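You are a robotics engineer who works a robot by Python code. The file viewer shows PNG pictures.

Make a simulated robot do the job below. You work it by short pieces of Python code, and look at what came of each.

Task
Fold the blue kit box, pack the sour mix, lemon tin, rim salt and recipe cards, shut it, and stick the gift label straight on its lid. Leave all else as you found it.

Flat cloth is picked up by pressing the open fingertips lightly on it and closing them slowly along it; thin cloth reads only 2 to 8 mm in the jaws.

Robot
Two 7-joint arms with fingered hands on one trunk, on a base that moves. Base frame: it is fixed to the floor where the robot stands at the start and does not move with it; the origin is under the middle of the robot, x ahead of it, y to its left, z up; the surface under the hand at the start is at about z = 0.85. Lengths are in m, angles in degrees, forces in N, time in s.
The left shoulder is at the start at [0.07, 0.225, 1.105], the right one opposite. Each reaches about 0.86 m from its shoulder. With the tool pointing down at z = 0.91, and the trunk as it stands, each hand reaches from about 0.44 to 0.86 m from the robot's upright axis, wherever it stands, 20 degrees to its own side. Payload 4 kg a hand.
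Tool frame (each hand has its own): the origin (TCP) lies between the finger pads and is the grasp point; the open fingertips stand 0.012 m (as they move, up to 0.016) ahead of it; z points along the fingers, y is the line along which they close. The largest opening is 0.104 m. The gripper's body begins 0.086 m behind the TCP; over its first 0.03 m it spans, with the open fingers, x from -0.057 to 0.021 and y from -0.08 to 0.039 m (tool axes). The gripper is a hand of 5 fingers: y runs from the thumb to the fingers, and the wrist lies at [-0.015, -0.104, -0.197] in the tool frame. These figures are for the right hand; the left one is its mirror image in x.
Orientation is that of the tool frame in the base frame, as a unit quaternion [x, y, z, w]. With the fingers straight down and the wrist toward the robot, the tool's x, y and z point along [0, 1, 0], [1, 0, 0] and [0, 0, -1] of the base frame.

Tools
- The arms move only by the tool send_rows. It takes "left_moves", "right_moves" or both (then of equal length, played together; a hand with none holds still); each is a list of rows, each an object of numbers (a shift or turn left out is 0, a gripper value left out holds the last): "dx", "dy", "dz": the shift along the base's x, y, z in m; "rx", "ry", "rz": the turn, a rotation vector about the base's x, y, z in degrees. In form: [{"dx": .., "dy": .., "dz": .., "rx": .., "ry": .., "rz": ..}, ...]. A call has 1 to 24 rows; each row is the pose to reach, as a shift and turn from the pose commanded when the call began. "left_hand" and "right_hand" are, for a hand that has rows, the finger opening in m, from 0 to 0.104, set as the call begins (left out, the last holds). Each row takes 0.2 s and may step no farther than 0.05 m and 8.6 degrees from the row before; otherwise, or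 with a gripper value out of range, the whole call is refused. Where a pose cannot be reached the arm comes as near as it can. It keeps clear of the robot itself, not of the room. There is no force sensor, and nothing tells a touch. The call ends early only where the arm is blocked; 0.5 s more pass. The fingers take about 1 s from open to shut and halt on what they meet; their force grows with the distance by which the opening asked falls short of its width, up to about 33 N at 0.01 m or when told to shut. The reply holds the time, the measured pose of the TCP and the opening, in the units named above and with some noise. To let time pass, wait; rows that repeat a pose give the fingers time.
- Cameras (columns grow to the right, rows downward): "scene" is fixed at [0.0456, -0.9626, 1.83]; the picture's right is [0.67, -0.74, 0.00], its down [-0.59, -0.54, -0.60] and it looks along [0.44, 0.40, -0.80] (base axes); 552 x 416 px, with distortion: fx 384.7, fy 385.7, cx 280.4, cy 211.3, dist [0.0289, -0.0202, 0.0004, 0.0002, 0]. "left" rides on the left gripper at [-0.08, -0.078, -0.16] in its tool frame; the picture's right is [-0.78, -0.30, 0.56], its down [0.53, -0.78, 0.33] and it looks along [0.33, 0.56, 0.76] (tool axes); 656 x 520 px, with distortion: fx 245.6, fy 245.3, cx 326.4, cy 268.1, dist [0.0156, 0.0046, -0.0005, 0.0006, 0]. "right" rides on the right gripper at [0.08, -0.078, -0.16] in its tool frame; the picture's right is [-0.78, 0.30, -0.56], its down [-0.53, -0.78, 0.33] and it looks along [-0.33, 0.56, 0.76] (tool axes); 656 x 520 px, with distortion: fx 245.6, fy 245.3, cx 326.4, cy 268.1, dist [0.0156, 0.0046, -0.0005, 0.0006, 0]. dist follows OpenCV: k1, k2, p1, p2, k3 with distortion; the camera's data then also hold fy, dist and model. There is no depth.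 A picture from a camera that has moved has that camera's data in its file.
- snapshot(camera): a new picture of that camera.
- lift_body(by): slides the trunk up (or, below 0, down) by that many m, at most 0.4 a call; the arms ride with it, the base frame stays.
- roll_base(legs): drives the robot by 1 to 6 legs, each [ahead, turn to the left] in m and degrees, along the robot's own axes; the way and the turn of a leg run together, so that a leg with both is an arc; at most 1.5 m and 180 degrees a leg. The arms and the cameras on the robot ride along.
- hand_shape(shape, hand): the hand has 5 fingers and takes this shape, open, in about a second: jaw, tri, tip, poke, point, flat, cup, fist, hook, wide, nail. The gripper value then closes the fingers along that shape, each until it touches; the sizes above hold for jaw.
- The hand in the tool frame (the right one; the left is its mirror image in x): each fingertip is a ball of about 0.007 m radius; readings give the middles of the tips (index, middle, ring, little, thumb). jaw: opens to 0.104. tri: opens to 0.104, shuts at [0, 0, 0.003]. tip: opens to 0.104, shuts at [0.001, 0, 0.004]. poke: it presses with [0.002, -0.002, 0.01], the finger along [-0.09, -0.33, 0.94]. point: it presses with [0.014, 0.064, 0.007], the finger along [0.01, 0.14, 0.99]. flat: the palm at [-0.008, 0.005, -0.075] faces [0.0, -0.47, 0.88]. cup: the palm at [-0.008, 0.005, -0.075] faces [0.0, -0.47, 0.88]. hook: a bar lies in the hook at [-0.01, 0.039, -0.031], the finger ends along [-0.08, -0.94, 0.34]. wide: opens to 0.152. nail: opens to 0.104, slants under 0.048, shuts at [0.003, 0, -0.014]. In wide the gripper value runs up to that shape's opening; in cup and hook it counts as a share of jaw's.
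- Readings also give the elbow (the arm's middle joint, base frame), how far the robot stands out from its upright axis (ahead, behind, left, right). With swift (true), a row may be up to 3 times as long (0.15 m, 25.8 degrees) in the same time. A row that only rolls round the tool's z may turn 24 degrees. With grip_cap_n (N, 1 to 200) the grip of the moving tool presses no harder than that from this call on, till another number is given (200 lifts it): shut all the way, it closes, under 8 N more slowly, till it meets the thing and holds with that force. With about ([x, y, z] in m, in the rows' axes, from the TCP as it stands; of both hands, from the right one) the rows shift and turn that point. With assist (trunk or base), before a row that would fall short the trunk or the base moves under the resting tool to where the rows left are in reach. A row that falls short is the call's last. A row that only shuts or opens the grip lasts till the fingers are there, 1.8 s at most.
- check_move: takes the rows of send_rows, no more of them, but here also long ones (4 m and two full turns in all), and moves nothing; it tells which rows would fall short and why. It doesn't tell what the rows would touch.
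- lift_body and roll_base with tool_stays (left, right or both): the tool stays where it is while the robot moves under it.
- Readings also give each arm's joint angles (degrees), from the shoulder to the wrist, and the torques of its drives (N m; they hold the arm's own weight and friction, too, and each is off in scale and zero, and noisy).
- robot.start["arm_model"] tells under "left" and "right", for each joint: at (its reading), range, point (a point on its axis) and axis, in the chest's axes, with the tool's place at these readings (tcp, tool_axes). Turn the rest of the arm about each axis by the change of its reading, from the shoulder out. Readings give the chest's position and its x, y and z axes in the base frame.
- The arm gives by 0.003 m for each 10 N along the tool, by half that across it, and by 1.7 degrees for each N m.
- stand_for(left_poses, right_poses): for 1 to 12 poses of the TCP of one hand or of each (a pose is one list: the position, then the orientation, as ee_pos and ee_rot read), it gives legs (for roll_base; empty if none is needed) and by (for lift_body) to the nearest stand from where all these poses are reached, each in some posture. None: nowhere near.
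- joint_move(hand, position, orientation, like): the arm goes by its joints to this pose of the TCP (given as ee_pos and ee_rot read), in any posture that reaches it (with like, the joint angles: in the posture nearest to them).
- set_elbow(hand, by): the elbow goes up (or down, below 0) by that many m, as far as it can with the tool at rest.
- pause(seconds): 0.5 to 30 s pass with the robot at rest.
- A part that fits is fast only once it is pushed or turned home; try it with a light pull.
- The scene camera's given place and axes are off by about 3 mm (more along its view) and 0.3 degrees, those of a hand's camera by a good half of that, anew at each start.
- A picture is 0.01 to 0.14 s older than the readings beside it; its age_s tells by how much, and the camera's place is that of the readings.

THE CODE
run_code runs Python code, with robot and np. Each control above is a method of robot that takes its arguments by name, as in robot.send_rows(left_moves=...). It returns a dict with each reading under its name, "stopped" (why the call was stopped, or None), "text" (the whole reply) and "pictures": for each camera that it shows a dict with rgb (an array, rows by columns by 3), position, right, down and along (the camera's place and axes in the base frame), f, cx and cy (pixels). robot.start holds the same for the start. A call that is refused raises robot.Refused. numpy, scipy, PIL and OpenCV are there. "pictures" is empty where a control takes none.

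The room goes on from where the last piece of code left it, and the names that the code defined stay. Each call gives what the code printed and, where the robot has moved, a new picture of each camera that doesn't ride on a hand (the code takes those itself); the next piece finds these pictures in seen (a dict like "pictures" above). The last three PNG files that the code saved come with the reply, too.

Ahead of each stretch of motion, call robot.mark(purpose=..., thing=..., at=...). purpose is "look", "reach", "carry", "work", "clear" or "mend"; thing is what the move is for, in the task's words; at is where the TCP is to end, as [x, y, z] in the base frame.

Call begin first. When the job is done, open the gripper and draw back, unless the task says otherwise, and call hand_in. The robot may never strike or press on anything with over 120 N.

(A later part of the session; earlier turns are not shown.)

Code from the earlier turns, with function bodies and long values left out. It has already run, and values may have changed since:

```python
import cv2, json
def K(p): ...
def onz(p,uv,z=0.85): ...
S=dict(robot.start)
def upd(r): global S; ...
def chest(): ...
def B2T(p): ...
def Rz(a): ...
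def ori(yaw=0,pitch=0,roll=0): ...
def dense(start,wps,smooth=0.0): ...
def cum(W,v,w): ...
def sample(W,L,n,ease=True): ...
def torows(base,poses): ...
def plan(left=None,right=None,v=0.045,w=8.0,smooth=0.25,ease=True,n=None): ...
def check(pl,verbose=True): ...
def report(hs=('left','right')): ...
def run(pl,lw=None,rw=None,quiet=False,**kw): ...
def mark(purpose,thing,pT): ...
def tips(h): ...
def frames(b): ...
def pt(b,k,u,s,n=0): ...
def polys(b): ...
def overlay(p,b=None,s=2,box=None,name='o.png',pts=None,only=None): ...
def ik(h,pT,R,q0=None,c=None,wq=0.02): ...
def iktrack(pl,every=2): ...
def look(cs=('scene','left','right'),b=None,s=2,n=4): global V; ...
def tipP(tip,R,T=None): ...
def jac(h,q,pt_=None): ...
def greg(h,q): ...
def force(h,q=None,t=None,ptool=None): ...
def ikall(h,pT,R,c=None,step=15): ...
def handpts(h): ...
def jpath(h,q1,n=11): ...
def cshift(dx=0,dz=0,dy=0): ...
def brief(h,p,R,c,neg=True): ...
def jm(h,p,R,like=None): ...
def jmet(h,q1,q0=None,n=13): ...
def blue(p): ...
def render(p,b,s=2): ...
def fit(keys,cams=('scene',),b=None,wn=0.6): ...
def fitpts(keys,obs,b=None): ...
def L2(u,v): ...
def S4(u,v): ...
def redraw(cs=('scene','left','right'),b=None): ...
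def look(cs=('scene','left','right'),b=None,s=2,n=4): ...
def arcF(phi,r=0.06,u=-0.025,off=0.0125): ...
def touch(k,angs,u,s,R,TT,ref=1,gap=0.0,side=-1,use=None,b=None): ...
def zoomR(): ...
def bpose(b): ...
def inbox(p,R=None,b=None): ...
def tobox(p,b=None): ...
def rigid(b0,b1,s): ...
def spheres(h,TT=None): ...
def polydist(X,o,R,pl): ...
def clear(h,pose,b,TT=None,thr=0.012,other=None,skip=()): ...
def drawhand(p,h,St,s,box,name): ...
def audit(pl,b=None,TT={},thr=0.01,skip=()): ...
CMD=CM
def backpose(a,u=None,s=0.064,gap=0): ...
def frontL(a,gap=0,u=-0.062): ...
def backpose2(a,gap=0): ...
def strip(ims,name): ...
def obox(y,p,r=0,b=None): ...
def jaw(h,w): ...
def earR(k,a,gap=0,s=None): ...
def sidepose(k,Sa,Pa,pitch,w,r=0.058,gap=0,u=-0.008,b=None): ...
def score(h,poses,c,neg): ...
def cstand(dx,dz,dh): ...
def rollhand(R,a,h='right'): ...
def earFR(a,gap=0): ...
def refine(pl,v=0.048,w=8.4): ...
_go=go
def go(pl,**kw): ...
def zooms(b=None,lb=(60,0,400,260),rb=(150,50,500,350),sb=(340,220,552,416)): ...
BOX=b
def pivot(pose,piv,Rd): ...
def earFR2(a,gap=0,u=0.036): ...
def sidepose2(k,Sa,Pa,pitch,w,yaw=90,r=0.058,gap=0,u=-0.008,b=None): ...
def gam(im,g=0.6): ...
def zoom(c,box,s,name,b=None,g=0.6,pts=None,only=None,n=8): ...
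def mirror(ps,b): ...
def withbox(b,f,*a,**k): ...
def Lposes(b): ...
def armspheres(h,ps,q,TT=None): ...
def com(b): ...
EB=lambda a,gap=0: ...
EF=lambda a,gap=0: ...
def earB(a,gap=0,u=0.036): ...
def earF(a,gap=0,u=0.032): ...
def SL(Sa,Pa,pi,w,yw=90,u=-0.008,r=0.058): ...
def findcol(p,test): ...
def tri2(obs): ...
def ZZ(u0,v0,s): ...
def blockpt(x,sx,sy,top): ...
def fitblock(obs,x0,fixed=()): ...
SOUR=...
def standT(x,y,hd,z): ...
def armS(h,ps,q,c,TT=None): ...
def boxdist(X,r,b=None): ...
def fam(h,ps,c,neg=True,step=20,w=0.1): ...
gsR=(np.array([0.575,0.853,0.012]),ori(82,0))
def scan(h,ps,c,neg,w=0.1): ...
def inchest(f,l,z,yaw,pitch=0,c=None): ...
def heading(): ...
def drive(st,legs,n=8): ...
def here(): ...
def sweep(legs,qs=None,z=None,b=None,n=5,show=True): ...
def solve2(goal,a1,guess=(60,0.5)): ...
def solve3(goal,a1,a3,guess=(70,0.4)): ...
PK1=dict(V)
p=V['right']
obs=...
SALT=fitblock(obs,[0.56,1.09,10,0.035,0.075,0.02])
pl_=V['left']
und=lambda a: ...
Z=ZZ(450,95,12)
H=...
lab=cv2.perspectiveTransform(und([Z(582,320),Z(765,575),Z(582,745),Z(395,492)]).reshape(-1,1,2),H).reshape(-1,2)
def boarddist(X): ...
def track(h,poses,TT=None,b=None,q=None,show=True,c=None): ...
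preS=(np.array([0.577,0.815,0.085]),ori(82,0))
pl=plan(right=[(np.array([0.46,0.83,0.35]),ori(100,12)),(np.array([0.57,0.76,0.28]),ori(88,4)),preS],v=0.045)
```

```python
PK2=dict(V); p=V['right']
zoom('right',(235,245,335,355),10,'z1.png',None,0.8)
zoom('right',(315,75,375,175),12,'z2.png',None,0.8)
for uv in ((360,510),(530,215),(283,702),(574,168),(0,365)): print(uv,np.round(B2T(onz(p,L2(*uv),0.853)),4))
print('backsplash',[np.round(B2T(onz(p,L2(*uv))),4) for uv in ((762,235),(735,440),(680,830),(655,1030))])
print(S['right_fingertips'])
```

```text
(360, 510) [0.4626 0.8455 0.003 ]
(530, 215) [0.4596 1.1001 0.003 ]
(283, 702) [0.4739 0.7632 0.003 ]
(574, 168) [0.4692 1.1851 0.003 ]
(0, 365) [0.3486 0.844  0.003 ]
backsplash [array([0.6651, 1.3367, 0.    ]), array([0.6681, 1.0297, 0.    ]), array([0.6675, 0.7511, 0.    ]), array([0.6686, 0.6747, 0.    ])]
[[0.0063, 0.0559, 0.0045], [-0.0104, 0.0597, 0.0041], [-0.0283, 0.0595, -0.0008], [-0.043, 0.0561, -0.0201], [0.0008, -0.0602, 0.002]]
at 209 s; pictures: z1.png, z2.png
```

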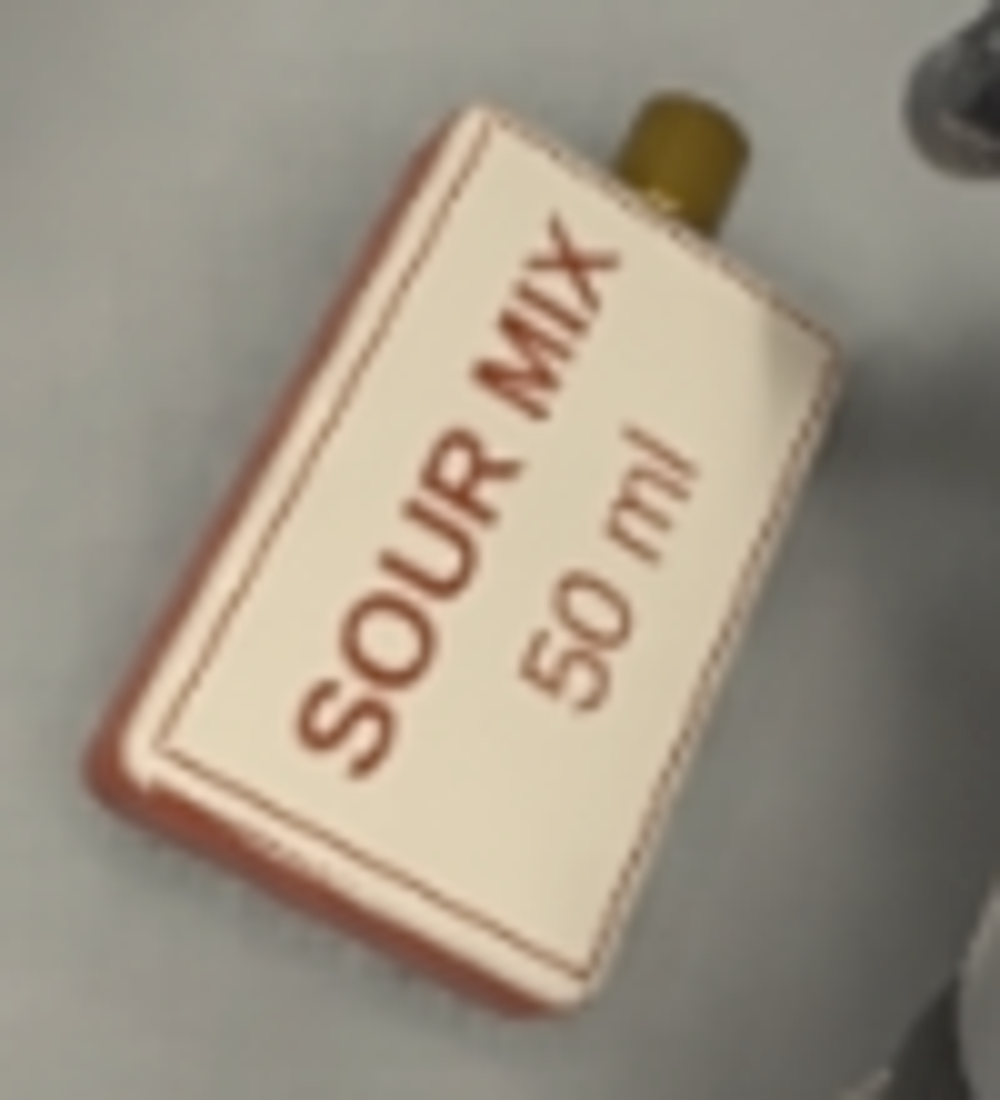

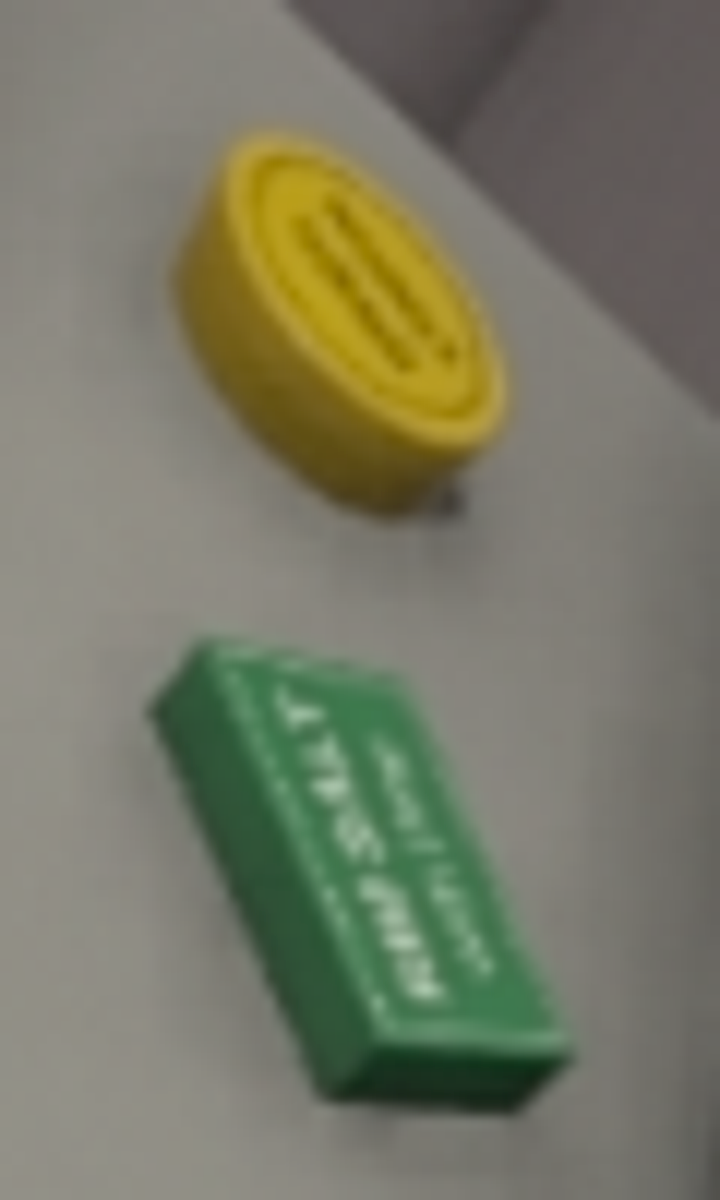

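```python
Z=ZZ(235,245,10)
obs=[(p,-1,1,1,Z(470,92)),(p,1,1,1,Z(858,350)),(p,1,-1,1,Z(588,1022)),(p,-1,-1,1,Z(105,765)),(p,-1,-1,0,Z(72,790)),(p,-1,1,0,Z(425,145)),(p,1,-1,0,Z(530,1030))]
print(SOUR); SO2=fitblock(obs,[0.573,0.845,-8,0.053,0.083,0.013])
Qs=Rz(SO2[2]); cs=np.r_[SO2[:2],0]
for uv in ((645,100),(750,150),(700,95),(612,172),(718,235)): print(np.round((B2T(onz(p,Z(*uv),0.85+SO2[5]/2))-cs)@Qs,4))
Z=ZZ(315,75,12); p1=PK1['right']; Z1=ZZ(320,370,10)
obs=[(p,-1,1,1,Z(203,635)),(p,1,1,1,Z(408,675)),(p,1,-1,1,Z(577,1052)),(p,-1,-1,1,Z(378,1038)),(p,-1,-1,0,Z(322,1100)),(p,-1,1,0,Z(147,708)),(p,1,-1,0,Z(520,1112))]
SALT=fitblock(obs,SALT)
print('tin',[np.round(B2T(onz(p,Z(*uv),0.868)),4) for uv in ((250,132),(495,435),(420,225),(310,350),(367,290))],B2T(onz(p,Z(255,440))))
print(tri2([(p,Z(367,290)),(PK1['left'],L2(621,466)),(p1,Z1(385,243))]))
```

```text
[ 0.57270757  0.84896852 -7.79227453  0.05262434  0.08329572  0.01181972]
[ 0.5694  0.8436 -8.2385  0.0538  0.083   0.0133] [ 0.3  0.4 -0.4  0.1  0.2 -0.2  0.4  0.1 -0.6 -0.1 -0.  -0.5  0.1  0.2]
[-0.0074  0.0589  0.0067]
[0.0071 0.0617 0.0067]
[-0.0016  0.0642  0.0067]
[-0.0072  0.0478  0.0067]
[0.0078 0.0487 0.0067]
[5.95200e-01 1.14110e+00 4.01073e+01 4.17000e-02 6.37000e-02 1.31000e-02] [-0.2  0.  -0.1  0.1  0.1  0.1  0.1 -0.1 -0.1 -0.   0.1 -0.  -0.1  0. ]
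tin [array([0.5406, 1.2598, 0.018 ]), array([0.5929, 1.2411, 0.018 ]), array([0.5713, 1.2759, 0.018 ]), array([0.5599, 1.222 , 0.018 ]), array([0.5658, 1.2479, 0.018 ])] [0.56180766 1.22740348 0.        ]
(array([0.56744575, 1.25147543, 0.01774365]), [array([ 0.9, -0.2]), array([0.2, 0.1]), array([-0.4, -0.1])])
at 209 s; pictures: none, as the robot has not moved
```

```python
upd(robot.hand_shape(shape='wide',hand='right')); print(S['right_fingertips'],S['right_width'])
Rg=ori(SO2[2]+90,0)
pg=cs+Qs@np.array([0,0.009,0])+Rg[:,0]*0.0025; pg[2]=0.0125
print(pg)
mid=(pg+[0.002,0.001,0.022],Rg)
pl=plan(right=[(pg+[0.003,-0.005,0.045],Rg),mid],v=0.03)
track('right',[mid,(pg,Rg)],jaw('right',0.12),BOX)
go(pl,rw=0.124)
print(S['right_fingertips']); print(np.round(tips('right'),4))
look(('right',))
```

```text
[[0.0056, 0.0819, -0.0141], [-0.0109, 0.0818, -0.0119], [-0.0274, 0.08, -0.0139], [-0.0456, 0.0748, -0.0354], [0.0014, -0.0828, -0.0137]] 0.1512
[0.56819152 0.85284769 0.0125    ]
right 0 [0.57  0.854 0.034] [ 40  60 -62  66 -70  39 121] e 0.0 0.0 elbow [0.36 0.56 0.37] board 0.050(-20) wall 0.035 arm-box T 0.070
right 1 [0.568 0.853 0.012] [ 38  58 -62  63 -69  38 118] e 0.0 0.0 elbow [0.36 0.57 0.36] board 0.049(-11) wall 0.037 arm-box T 0.066
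right T [0.571  0.8548 0.0338] err mm [ 0.8  0.9 -0.7] ang 0.2 w 0.126 q [39.4, 60.1, -62.0, 65.9, -70.0, 39.0, 121.2] tq [11.4, 9.88, 6.14, 2.03, 0.36, -0.54, -0.02]
[[0.0059, 0.0653, -0.0022], [-0.0107, 0.0671, -0.0022], [-0.027, 0.0686, -0.0057], [-0.0431, 0.0655, -0.0268], [-0.0005, -0.0657, -0.0019]]
[[0.5746 0.9202 0.036 ]
 [0.5913 0.9196 0.036 ]
 [0.6076 0.9187 0.0394]
 [0.6232 0.9133 0.0605]
 [0.5619 0.7897 0.0357]]
at 211 s; pictures: scene, right.png
```

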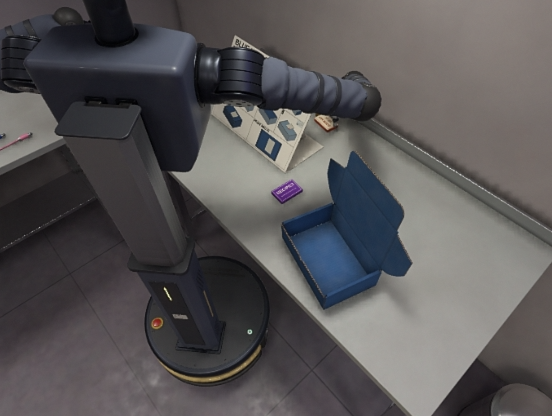

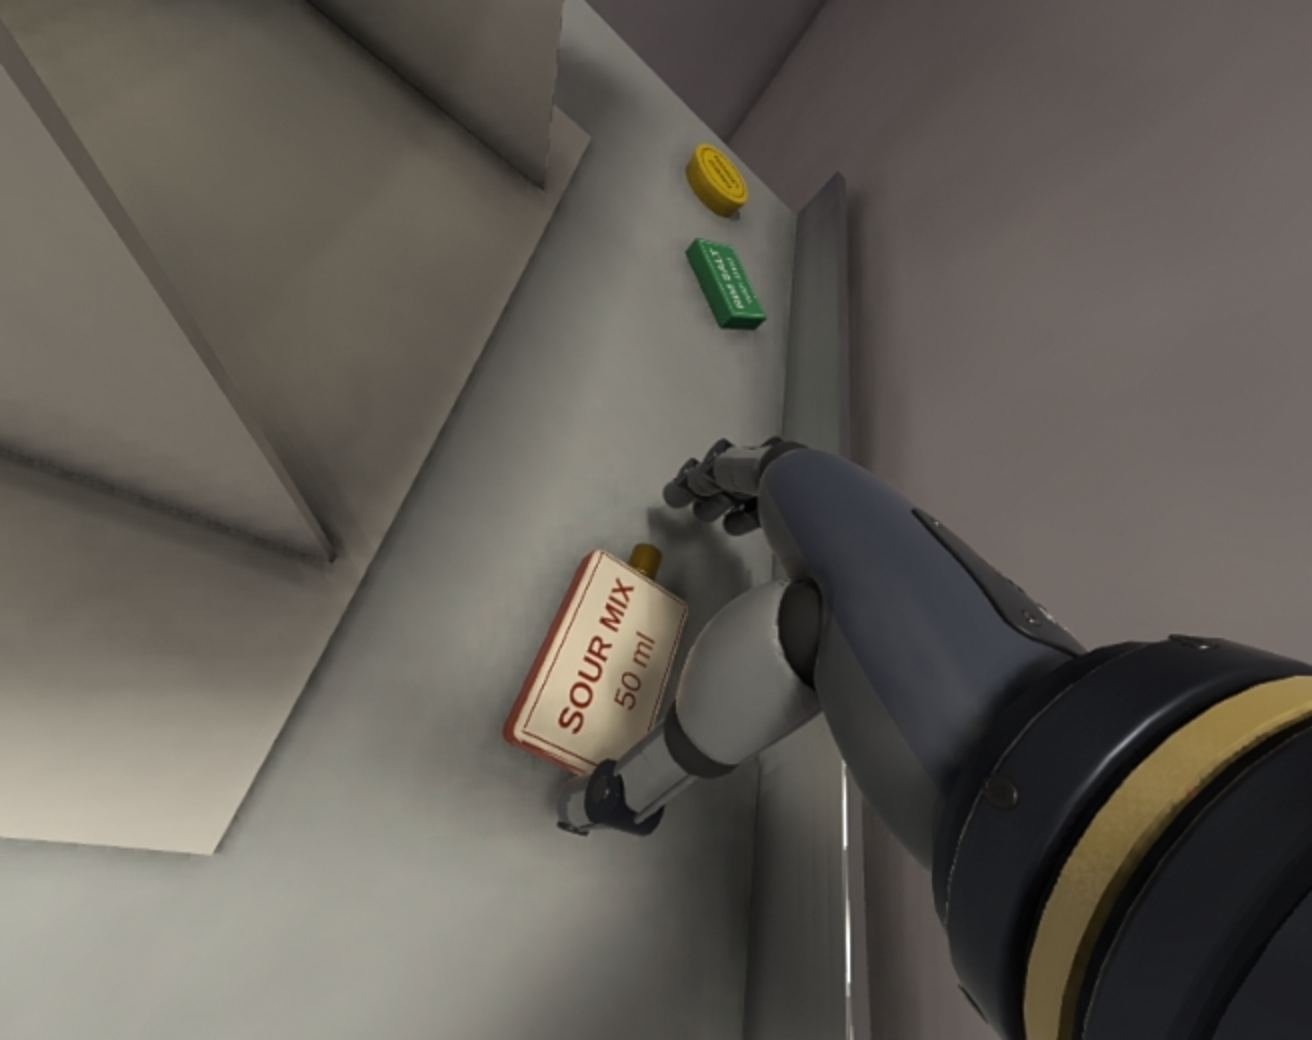

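```python
p2=V['right']
zoom('right',(245,265,355,400),8,'z1.png',None,0.8,pts=[blockpt(SO2,a,b,t) for a in(-1,1) for b in (-1,1) for t in (0,1)]+[cs+Qs@np.array([0,0.06,0.0067])])
print(tri2([(PK2['right'],L2(283,702)),(p2,L2(215,854))]), tri2([(PK2['right'],L2(360,510)),(p2,L2(333,562))]))
print(np.round((tips('right')-cs)@Qs,4))
```

```text
(array([0.47372477, 0.76329909, 0.00116071]), [array([-0.2, -0. ]), array([0.3, 0. ])]) (array([ 4.62167486e-01,  8.46760768e-01, -8.51744692e-07]), [array([-0.2, -0.1]), array([0.3, 0.1])])
[[-0.0058  0.0766  0.036 ]
 [ 0.0108  0.0784  0.036 ]
 [ 0.0271  0.0799  0.0394]
 [ 0.0432  0.0767  0.0605]
 [ 0.0004 -0.0544  0.0357]]
at 211 s; pictures: z1.png
```

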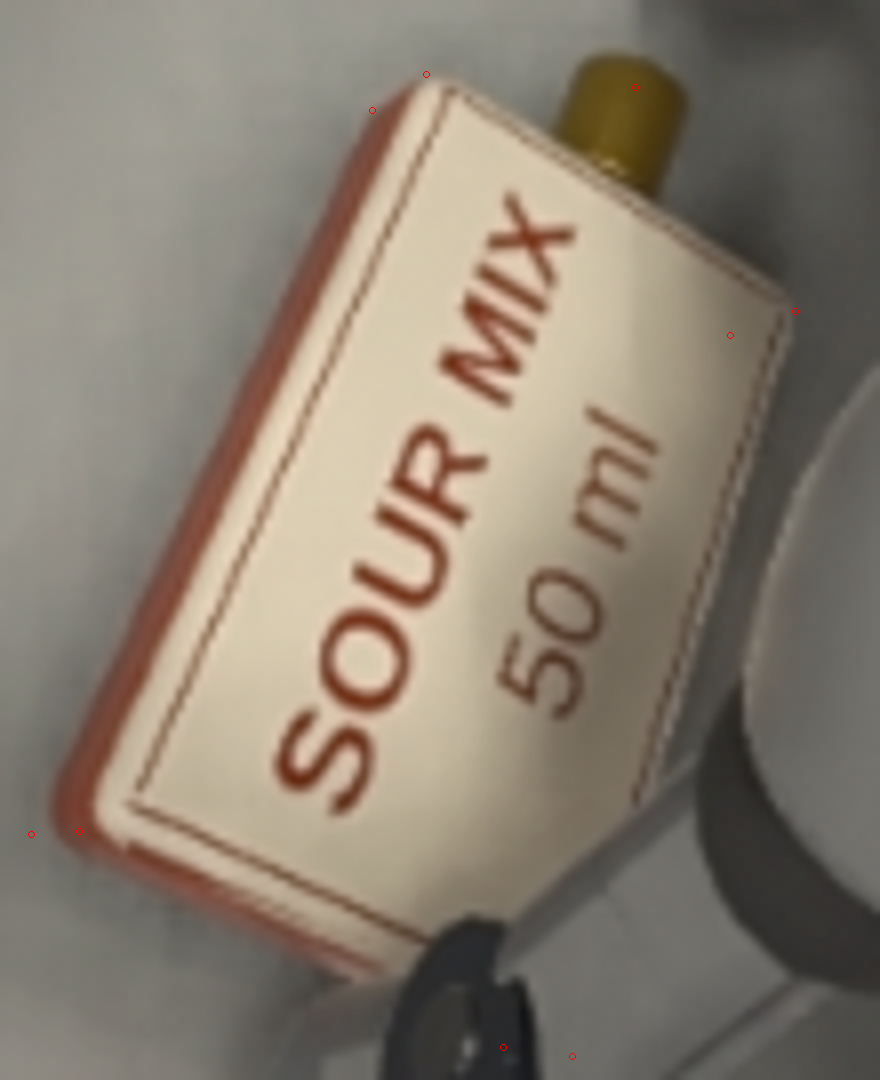

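```python
pg2=pg+[0.0005,0.0003,-0.0017]
go(plan(right=[(pg2,Rg)],n=2),quiet=True)
_go({'right':[CMD['right']]},rw=0.0,grip_cap_n=15)
print(np.round((tips('right')-cs)@Qs,4))
look(('right',))
```

```text
right T [0.5682 0.8528 0.0106] err mm [-0.5 -0.4 -0.2] ang 0.5 w 0.0985 q [37.4, 57.6, -61.1, 62.3, -68.1, 37.9, 117.0] tq [9.5, 9.85, 4.69, 1.39, 0.09, -0.11, -0.07]
[[-0.0089  0.066   0.0089]
 [ 0.0087  0.0649  0.0083]
 [ 0.026   0.057   0.0106]
 [ 0.0407  0.0616  0.0274]
 [-0.0024 -0.0532  0.0088]]
at 213 s; pictures: scene, right.png
```

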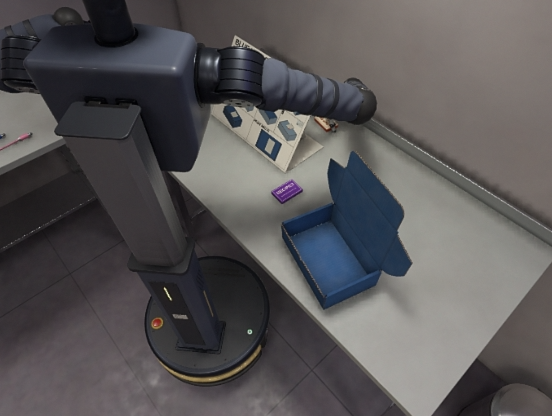

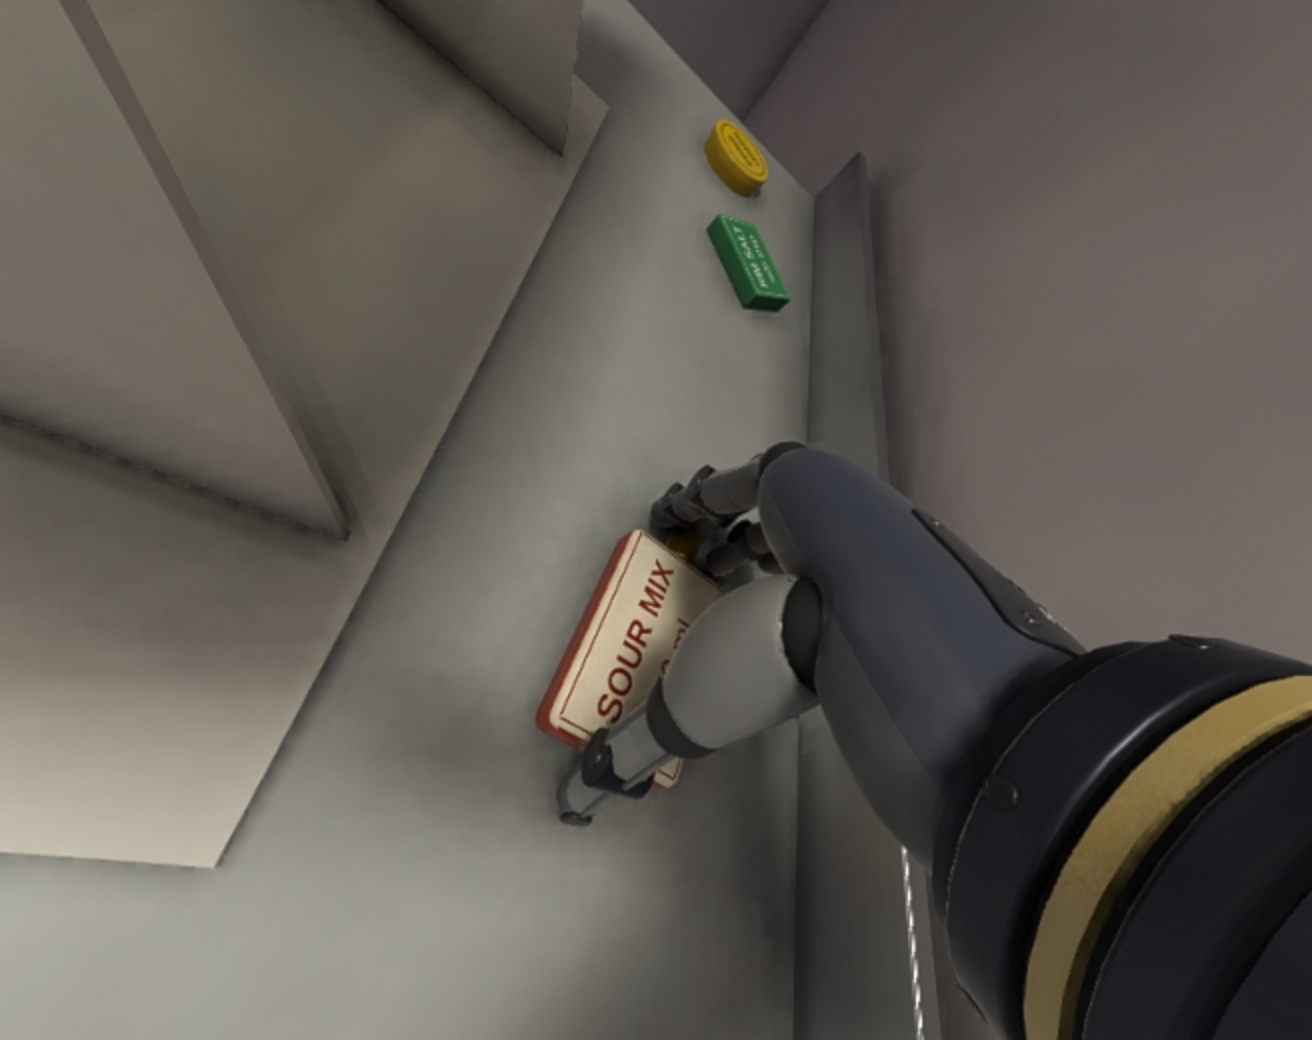

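```python
r=robot.snapshot(camera='right'); print([k for k in r.keys()]); 
if 'right_fingertips' in r: upd(r); print(S['right_width'],np.round((tips('right')-cs)@Qs,4))
look(('right',))
zoom('right',(255,220,385,425),6,'z1.png',None,0.7)
```

```text
['stopped', 'text', 'taken', 'pictures']
at 213 s; pictures: right.png, z1.png
```

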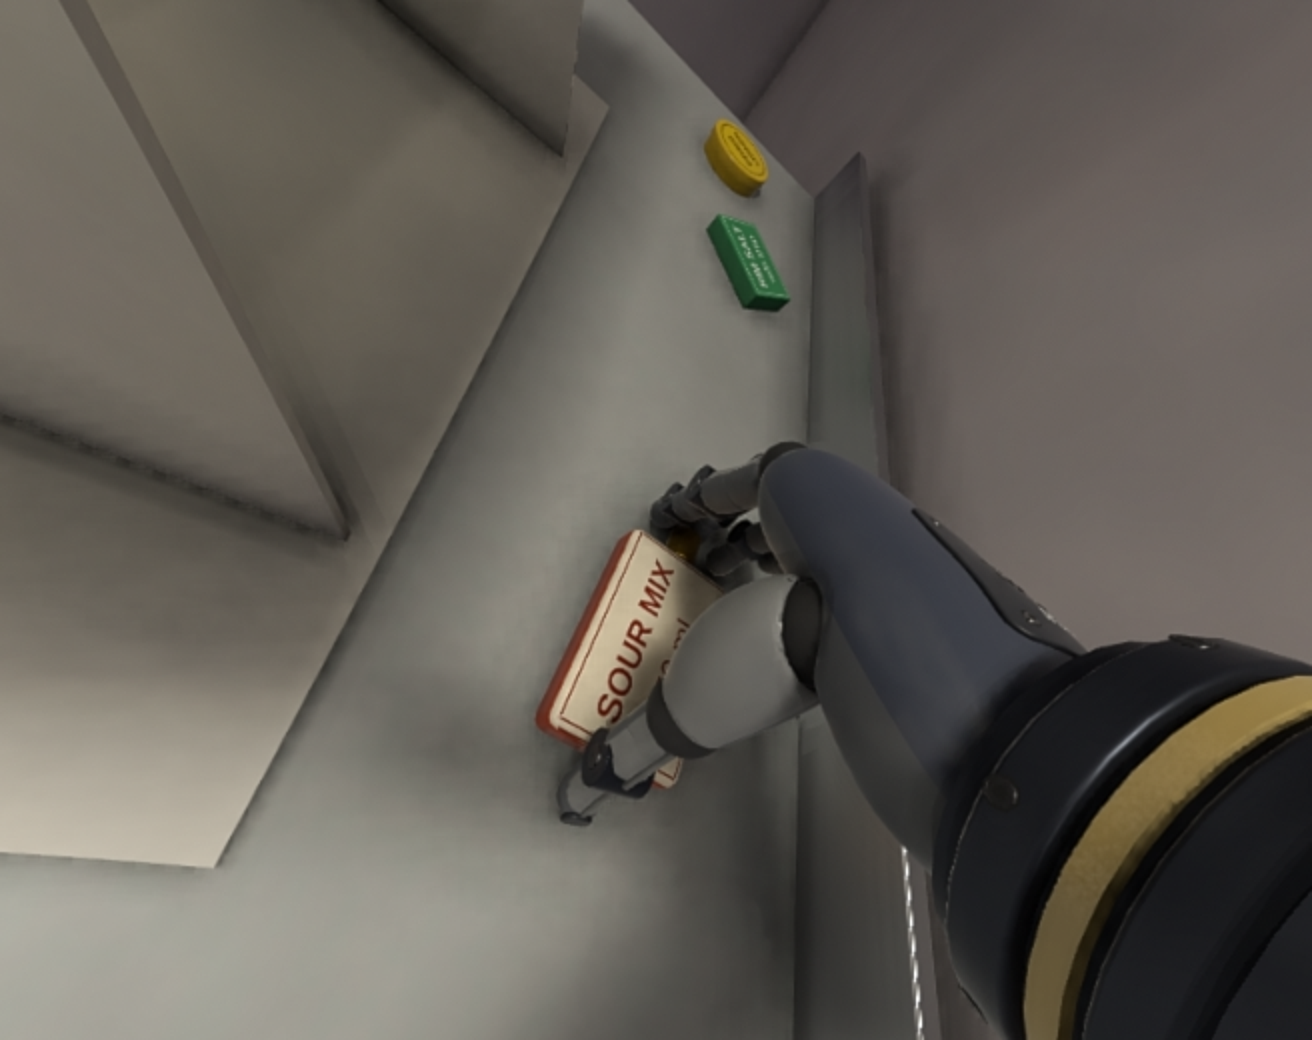

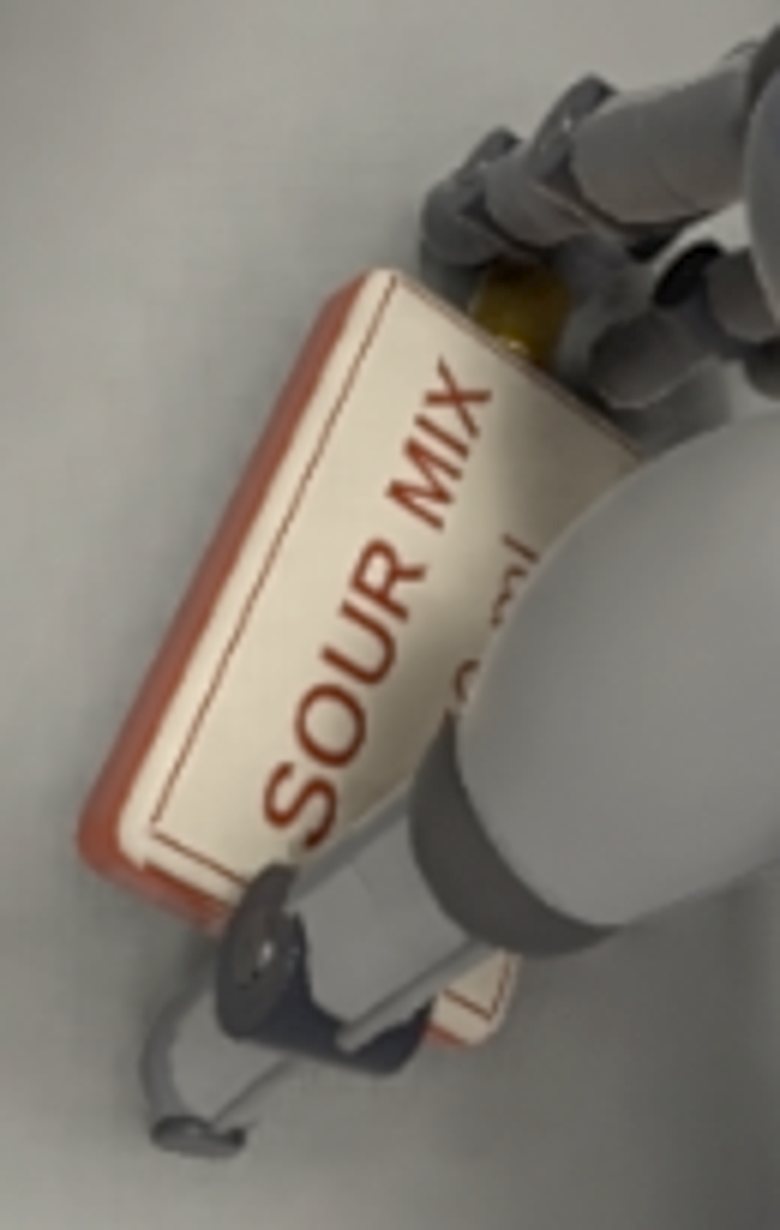

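```python
print(force('right'))
p3=V['right']; Z=ZZ(255,220,6)
print('inner line corners',[np.round((B2T(onz(p3,Z(*uv),0.8633))-cs)@Qs,4) for uv in ((398,272),(150,830),(492,1020))])
Z=ZZ(235,245,10); print('before',[np.round((B2T(onz(PK2['right'],Z(*uv),0.8633))-cs)@Qs,4) for uv in ((492,118),(155,745),(580,978))])
zoom('right',(255,220,385,425),6,'z1.png',None,0.7,pts=list(tips('right'))+[tips('right')[4]+Qs[:,1]*0.007,cs+Qs@np.array([0,-0.0415,0.007])])
```

```text
[-0.1  0.7  2.8]
inner line corners [array([-0.0192,  0.0453,  0.0133]), array([-0.022 , -0.0351,  0.0133]), array([ 0.0271, -0.0373,  0.0133])]
before [array([-0.0239,  0.0405,  0.0133]), array([-0.0241, -0.0378,  0.0133]), array([ 0.0243, -0.0383,  0.0133])]
at 213 s; pictures: z1.png
```

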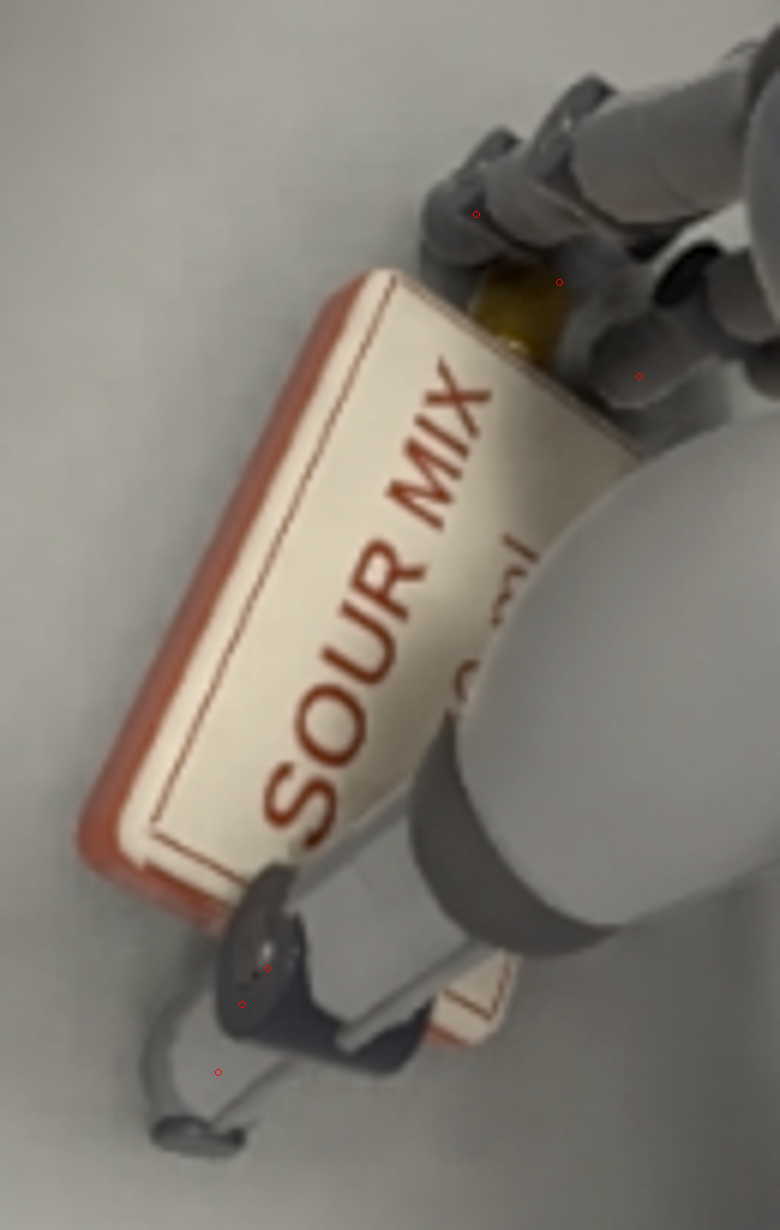

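```python
up=(pg2+[0,0.001,0.002],Rg)
_go({'right':[up,up,up]})
print(force('right')); print(np.round((tips('right')-cs)@Qs,4))
look(('right',))
zoom('right',(255,220,385,425),6,'z1.png',None,0.7)
```

```text
right T [0.5685 0.8526 0.0113] err mm [-0.2 -1.5 -1.5] ang 0.4 w 0.0972 q [37.6, 57.7, -61.3, 62.5, -68.4, 37.9, 117.4] tq [9.86, 7.97, 5.46, 1.65, 0.41, -0.23, -0.13]
[-0.4 -1.7  3.5]
[[-0.0084  0.0573  0.0053]
 [ 0.0088  0.0662  0.008 ]
 [ 0.0264  0.0588  0.0112]
 [ 0.0409  0.0592  0.0274]
 [-0.0027 -0.0458  0.0077]]
at 214 s; pictures: scene, right.png, z1.png
```

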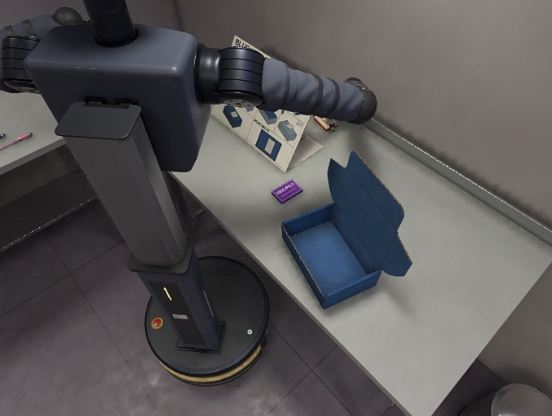

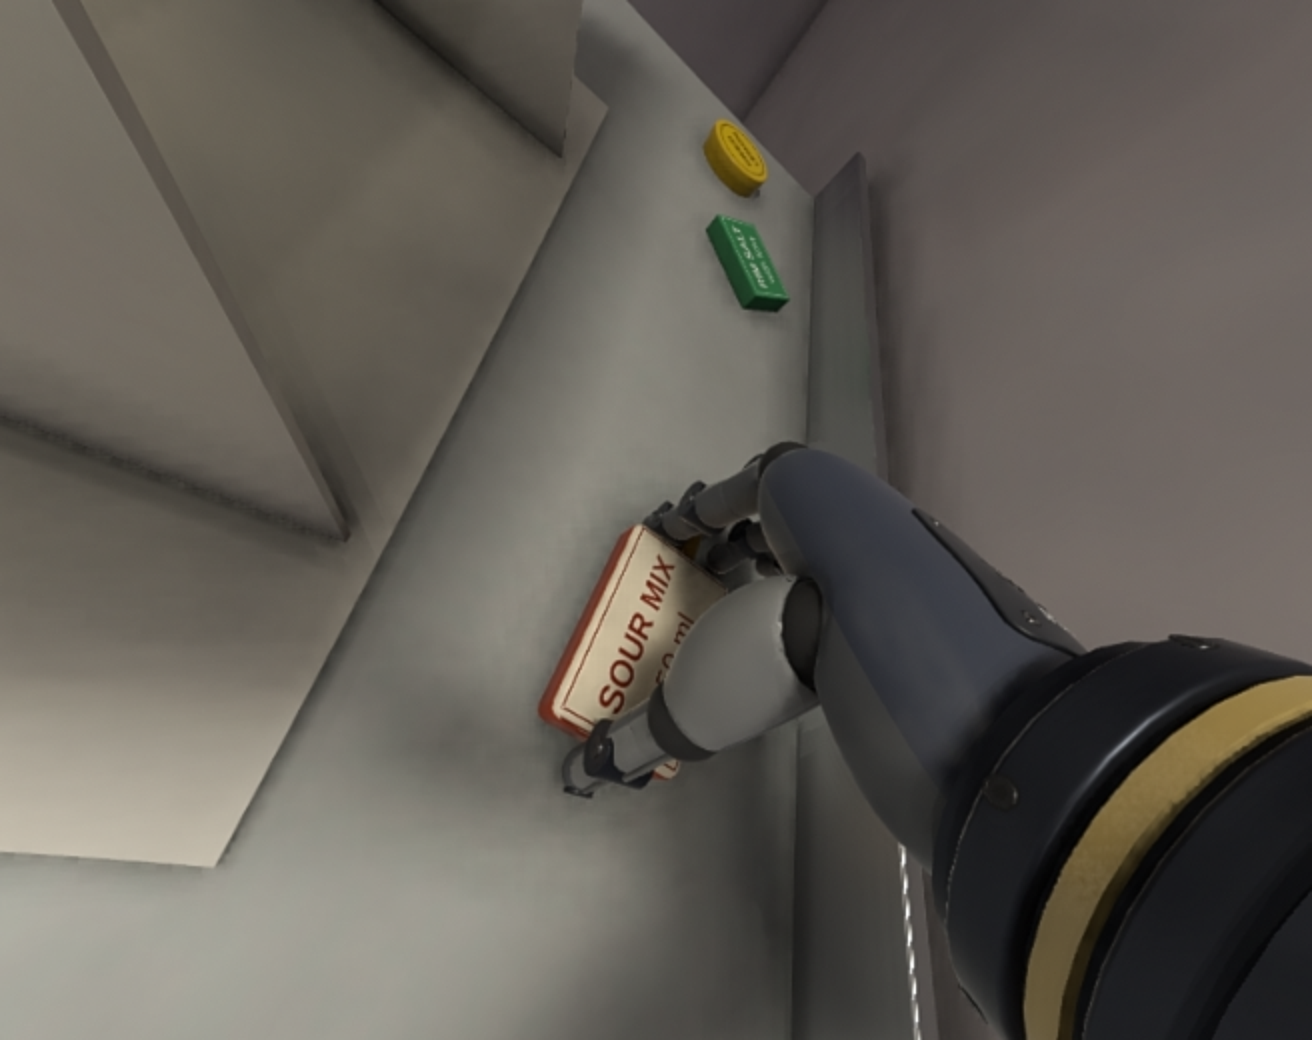

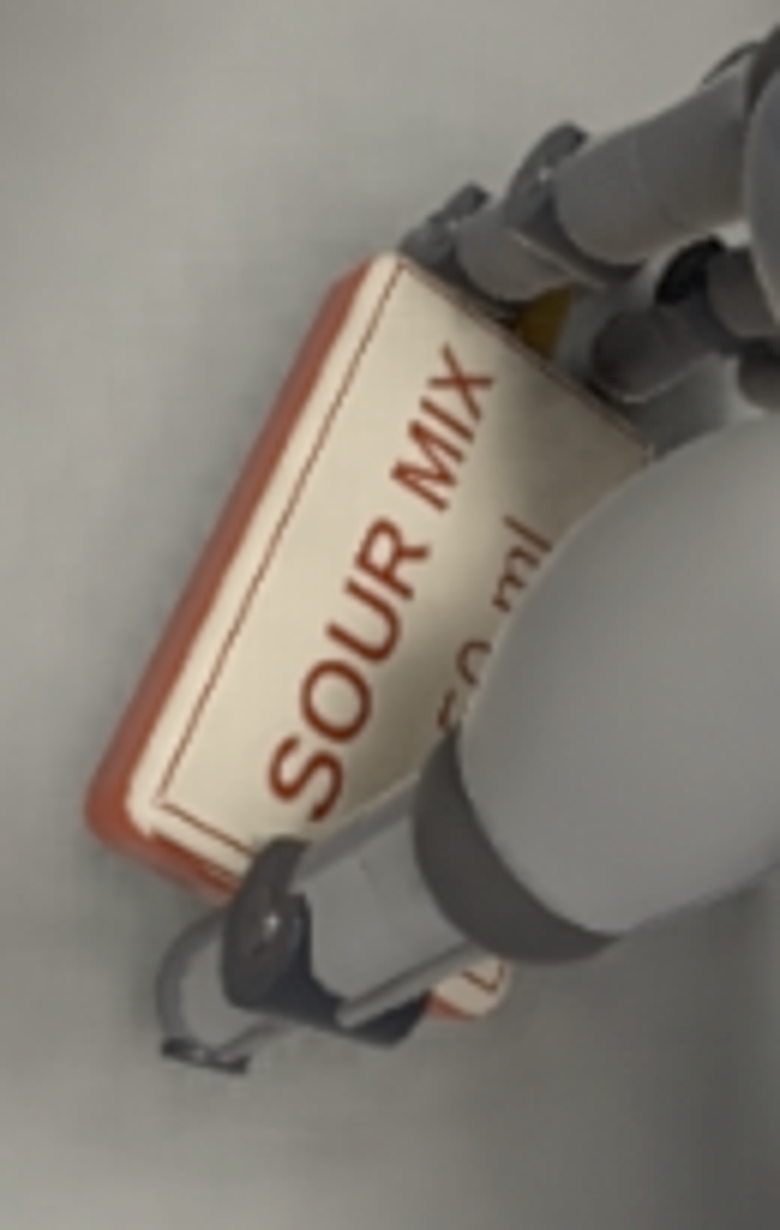

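```python
mark('carry','sour mix',inbox([0.015,0,0.015]))
go({'right':[(pg2+[0,0.001,0.010],Rg),(pg2+[0.002,-0.003,0.025],Rg),(pg2+[0.004,-0.012,0.045],Rg)]})
print(force('right')); print(np.round(S['right_fingertips'],4))
look(('right',))
zoom('right',(255,220,385,425),6,'z1.png',None,0.7)
```

```text
right T [0.5706 0.8405 0.0541] err mm [-2.1 -0.7 -1.7] ang 0.2 w 0.0973 q [39.5, 63.8, -61.7, 69.6, -69.5, 39.8, 122.4] tq [11.45, 9.27, 7.23, 1.5, 0.57, -0.41, -0.1]
[-0.5 -0.9 -0.8]
[[ 0.0066  0.0471  0.0065]
 [-0.0109  0.0574  0.0036]
 [-0.0285  0.05    0.0003]
 [-0.043   0.0506 -0.0159]
 [ 0.0004 -0.0546  0.0033]]
at 215 s; pictures: scene, right.png, z1.png
```

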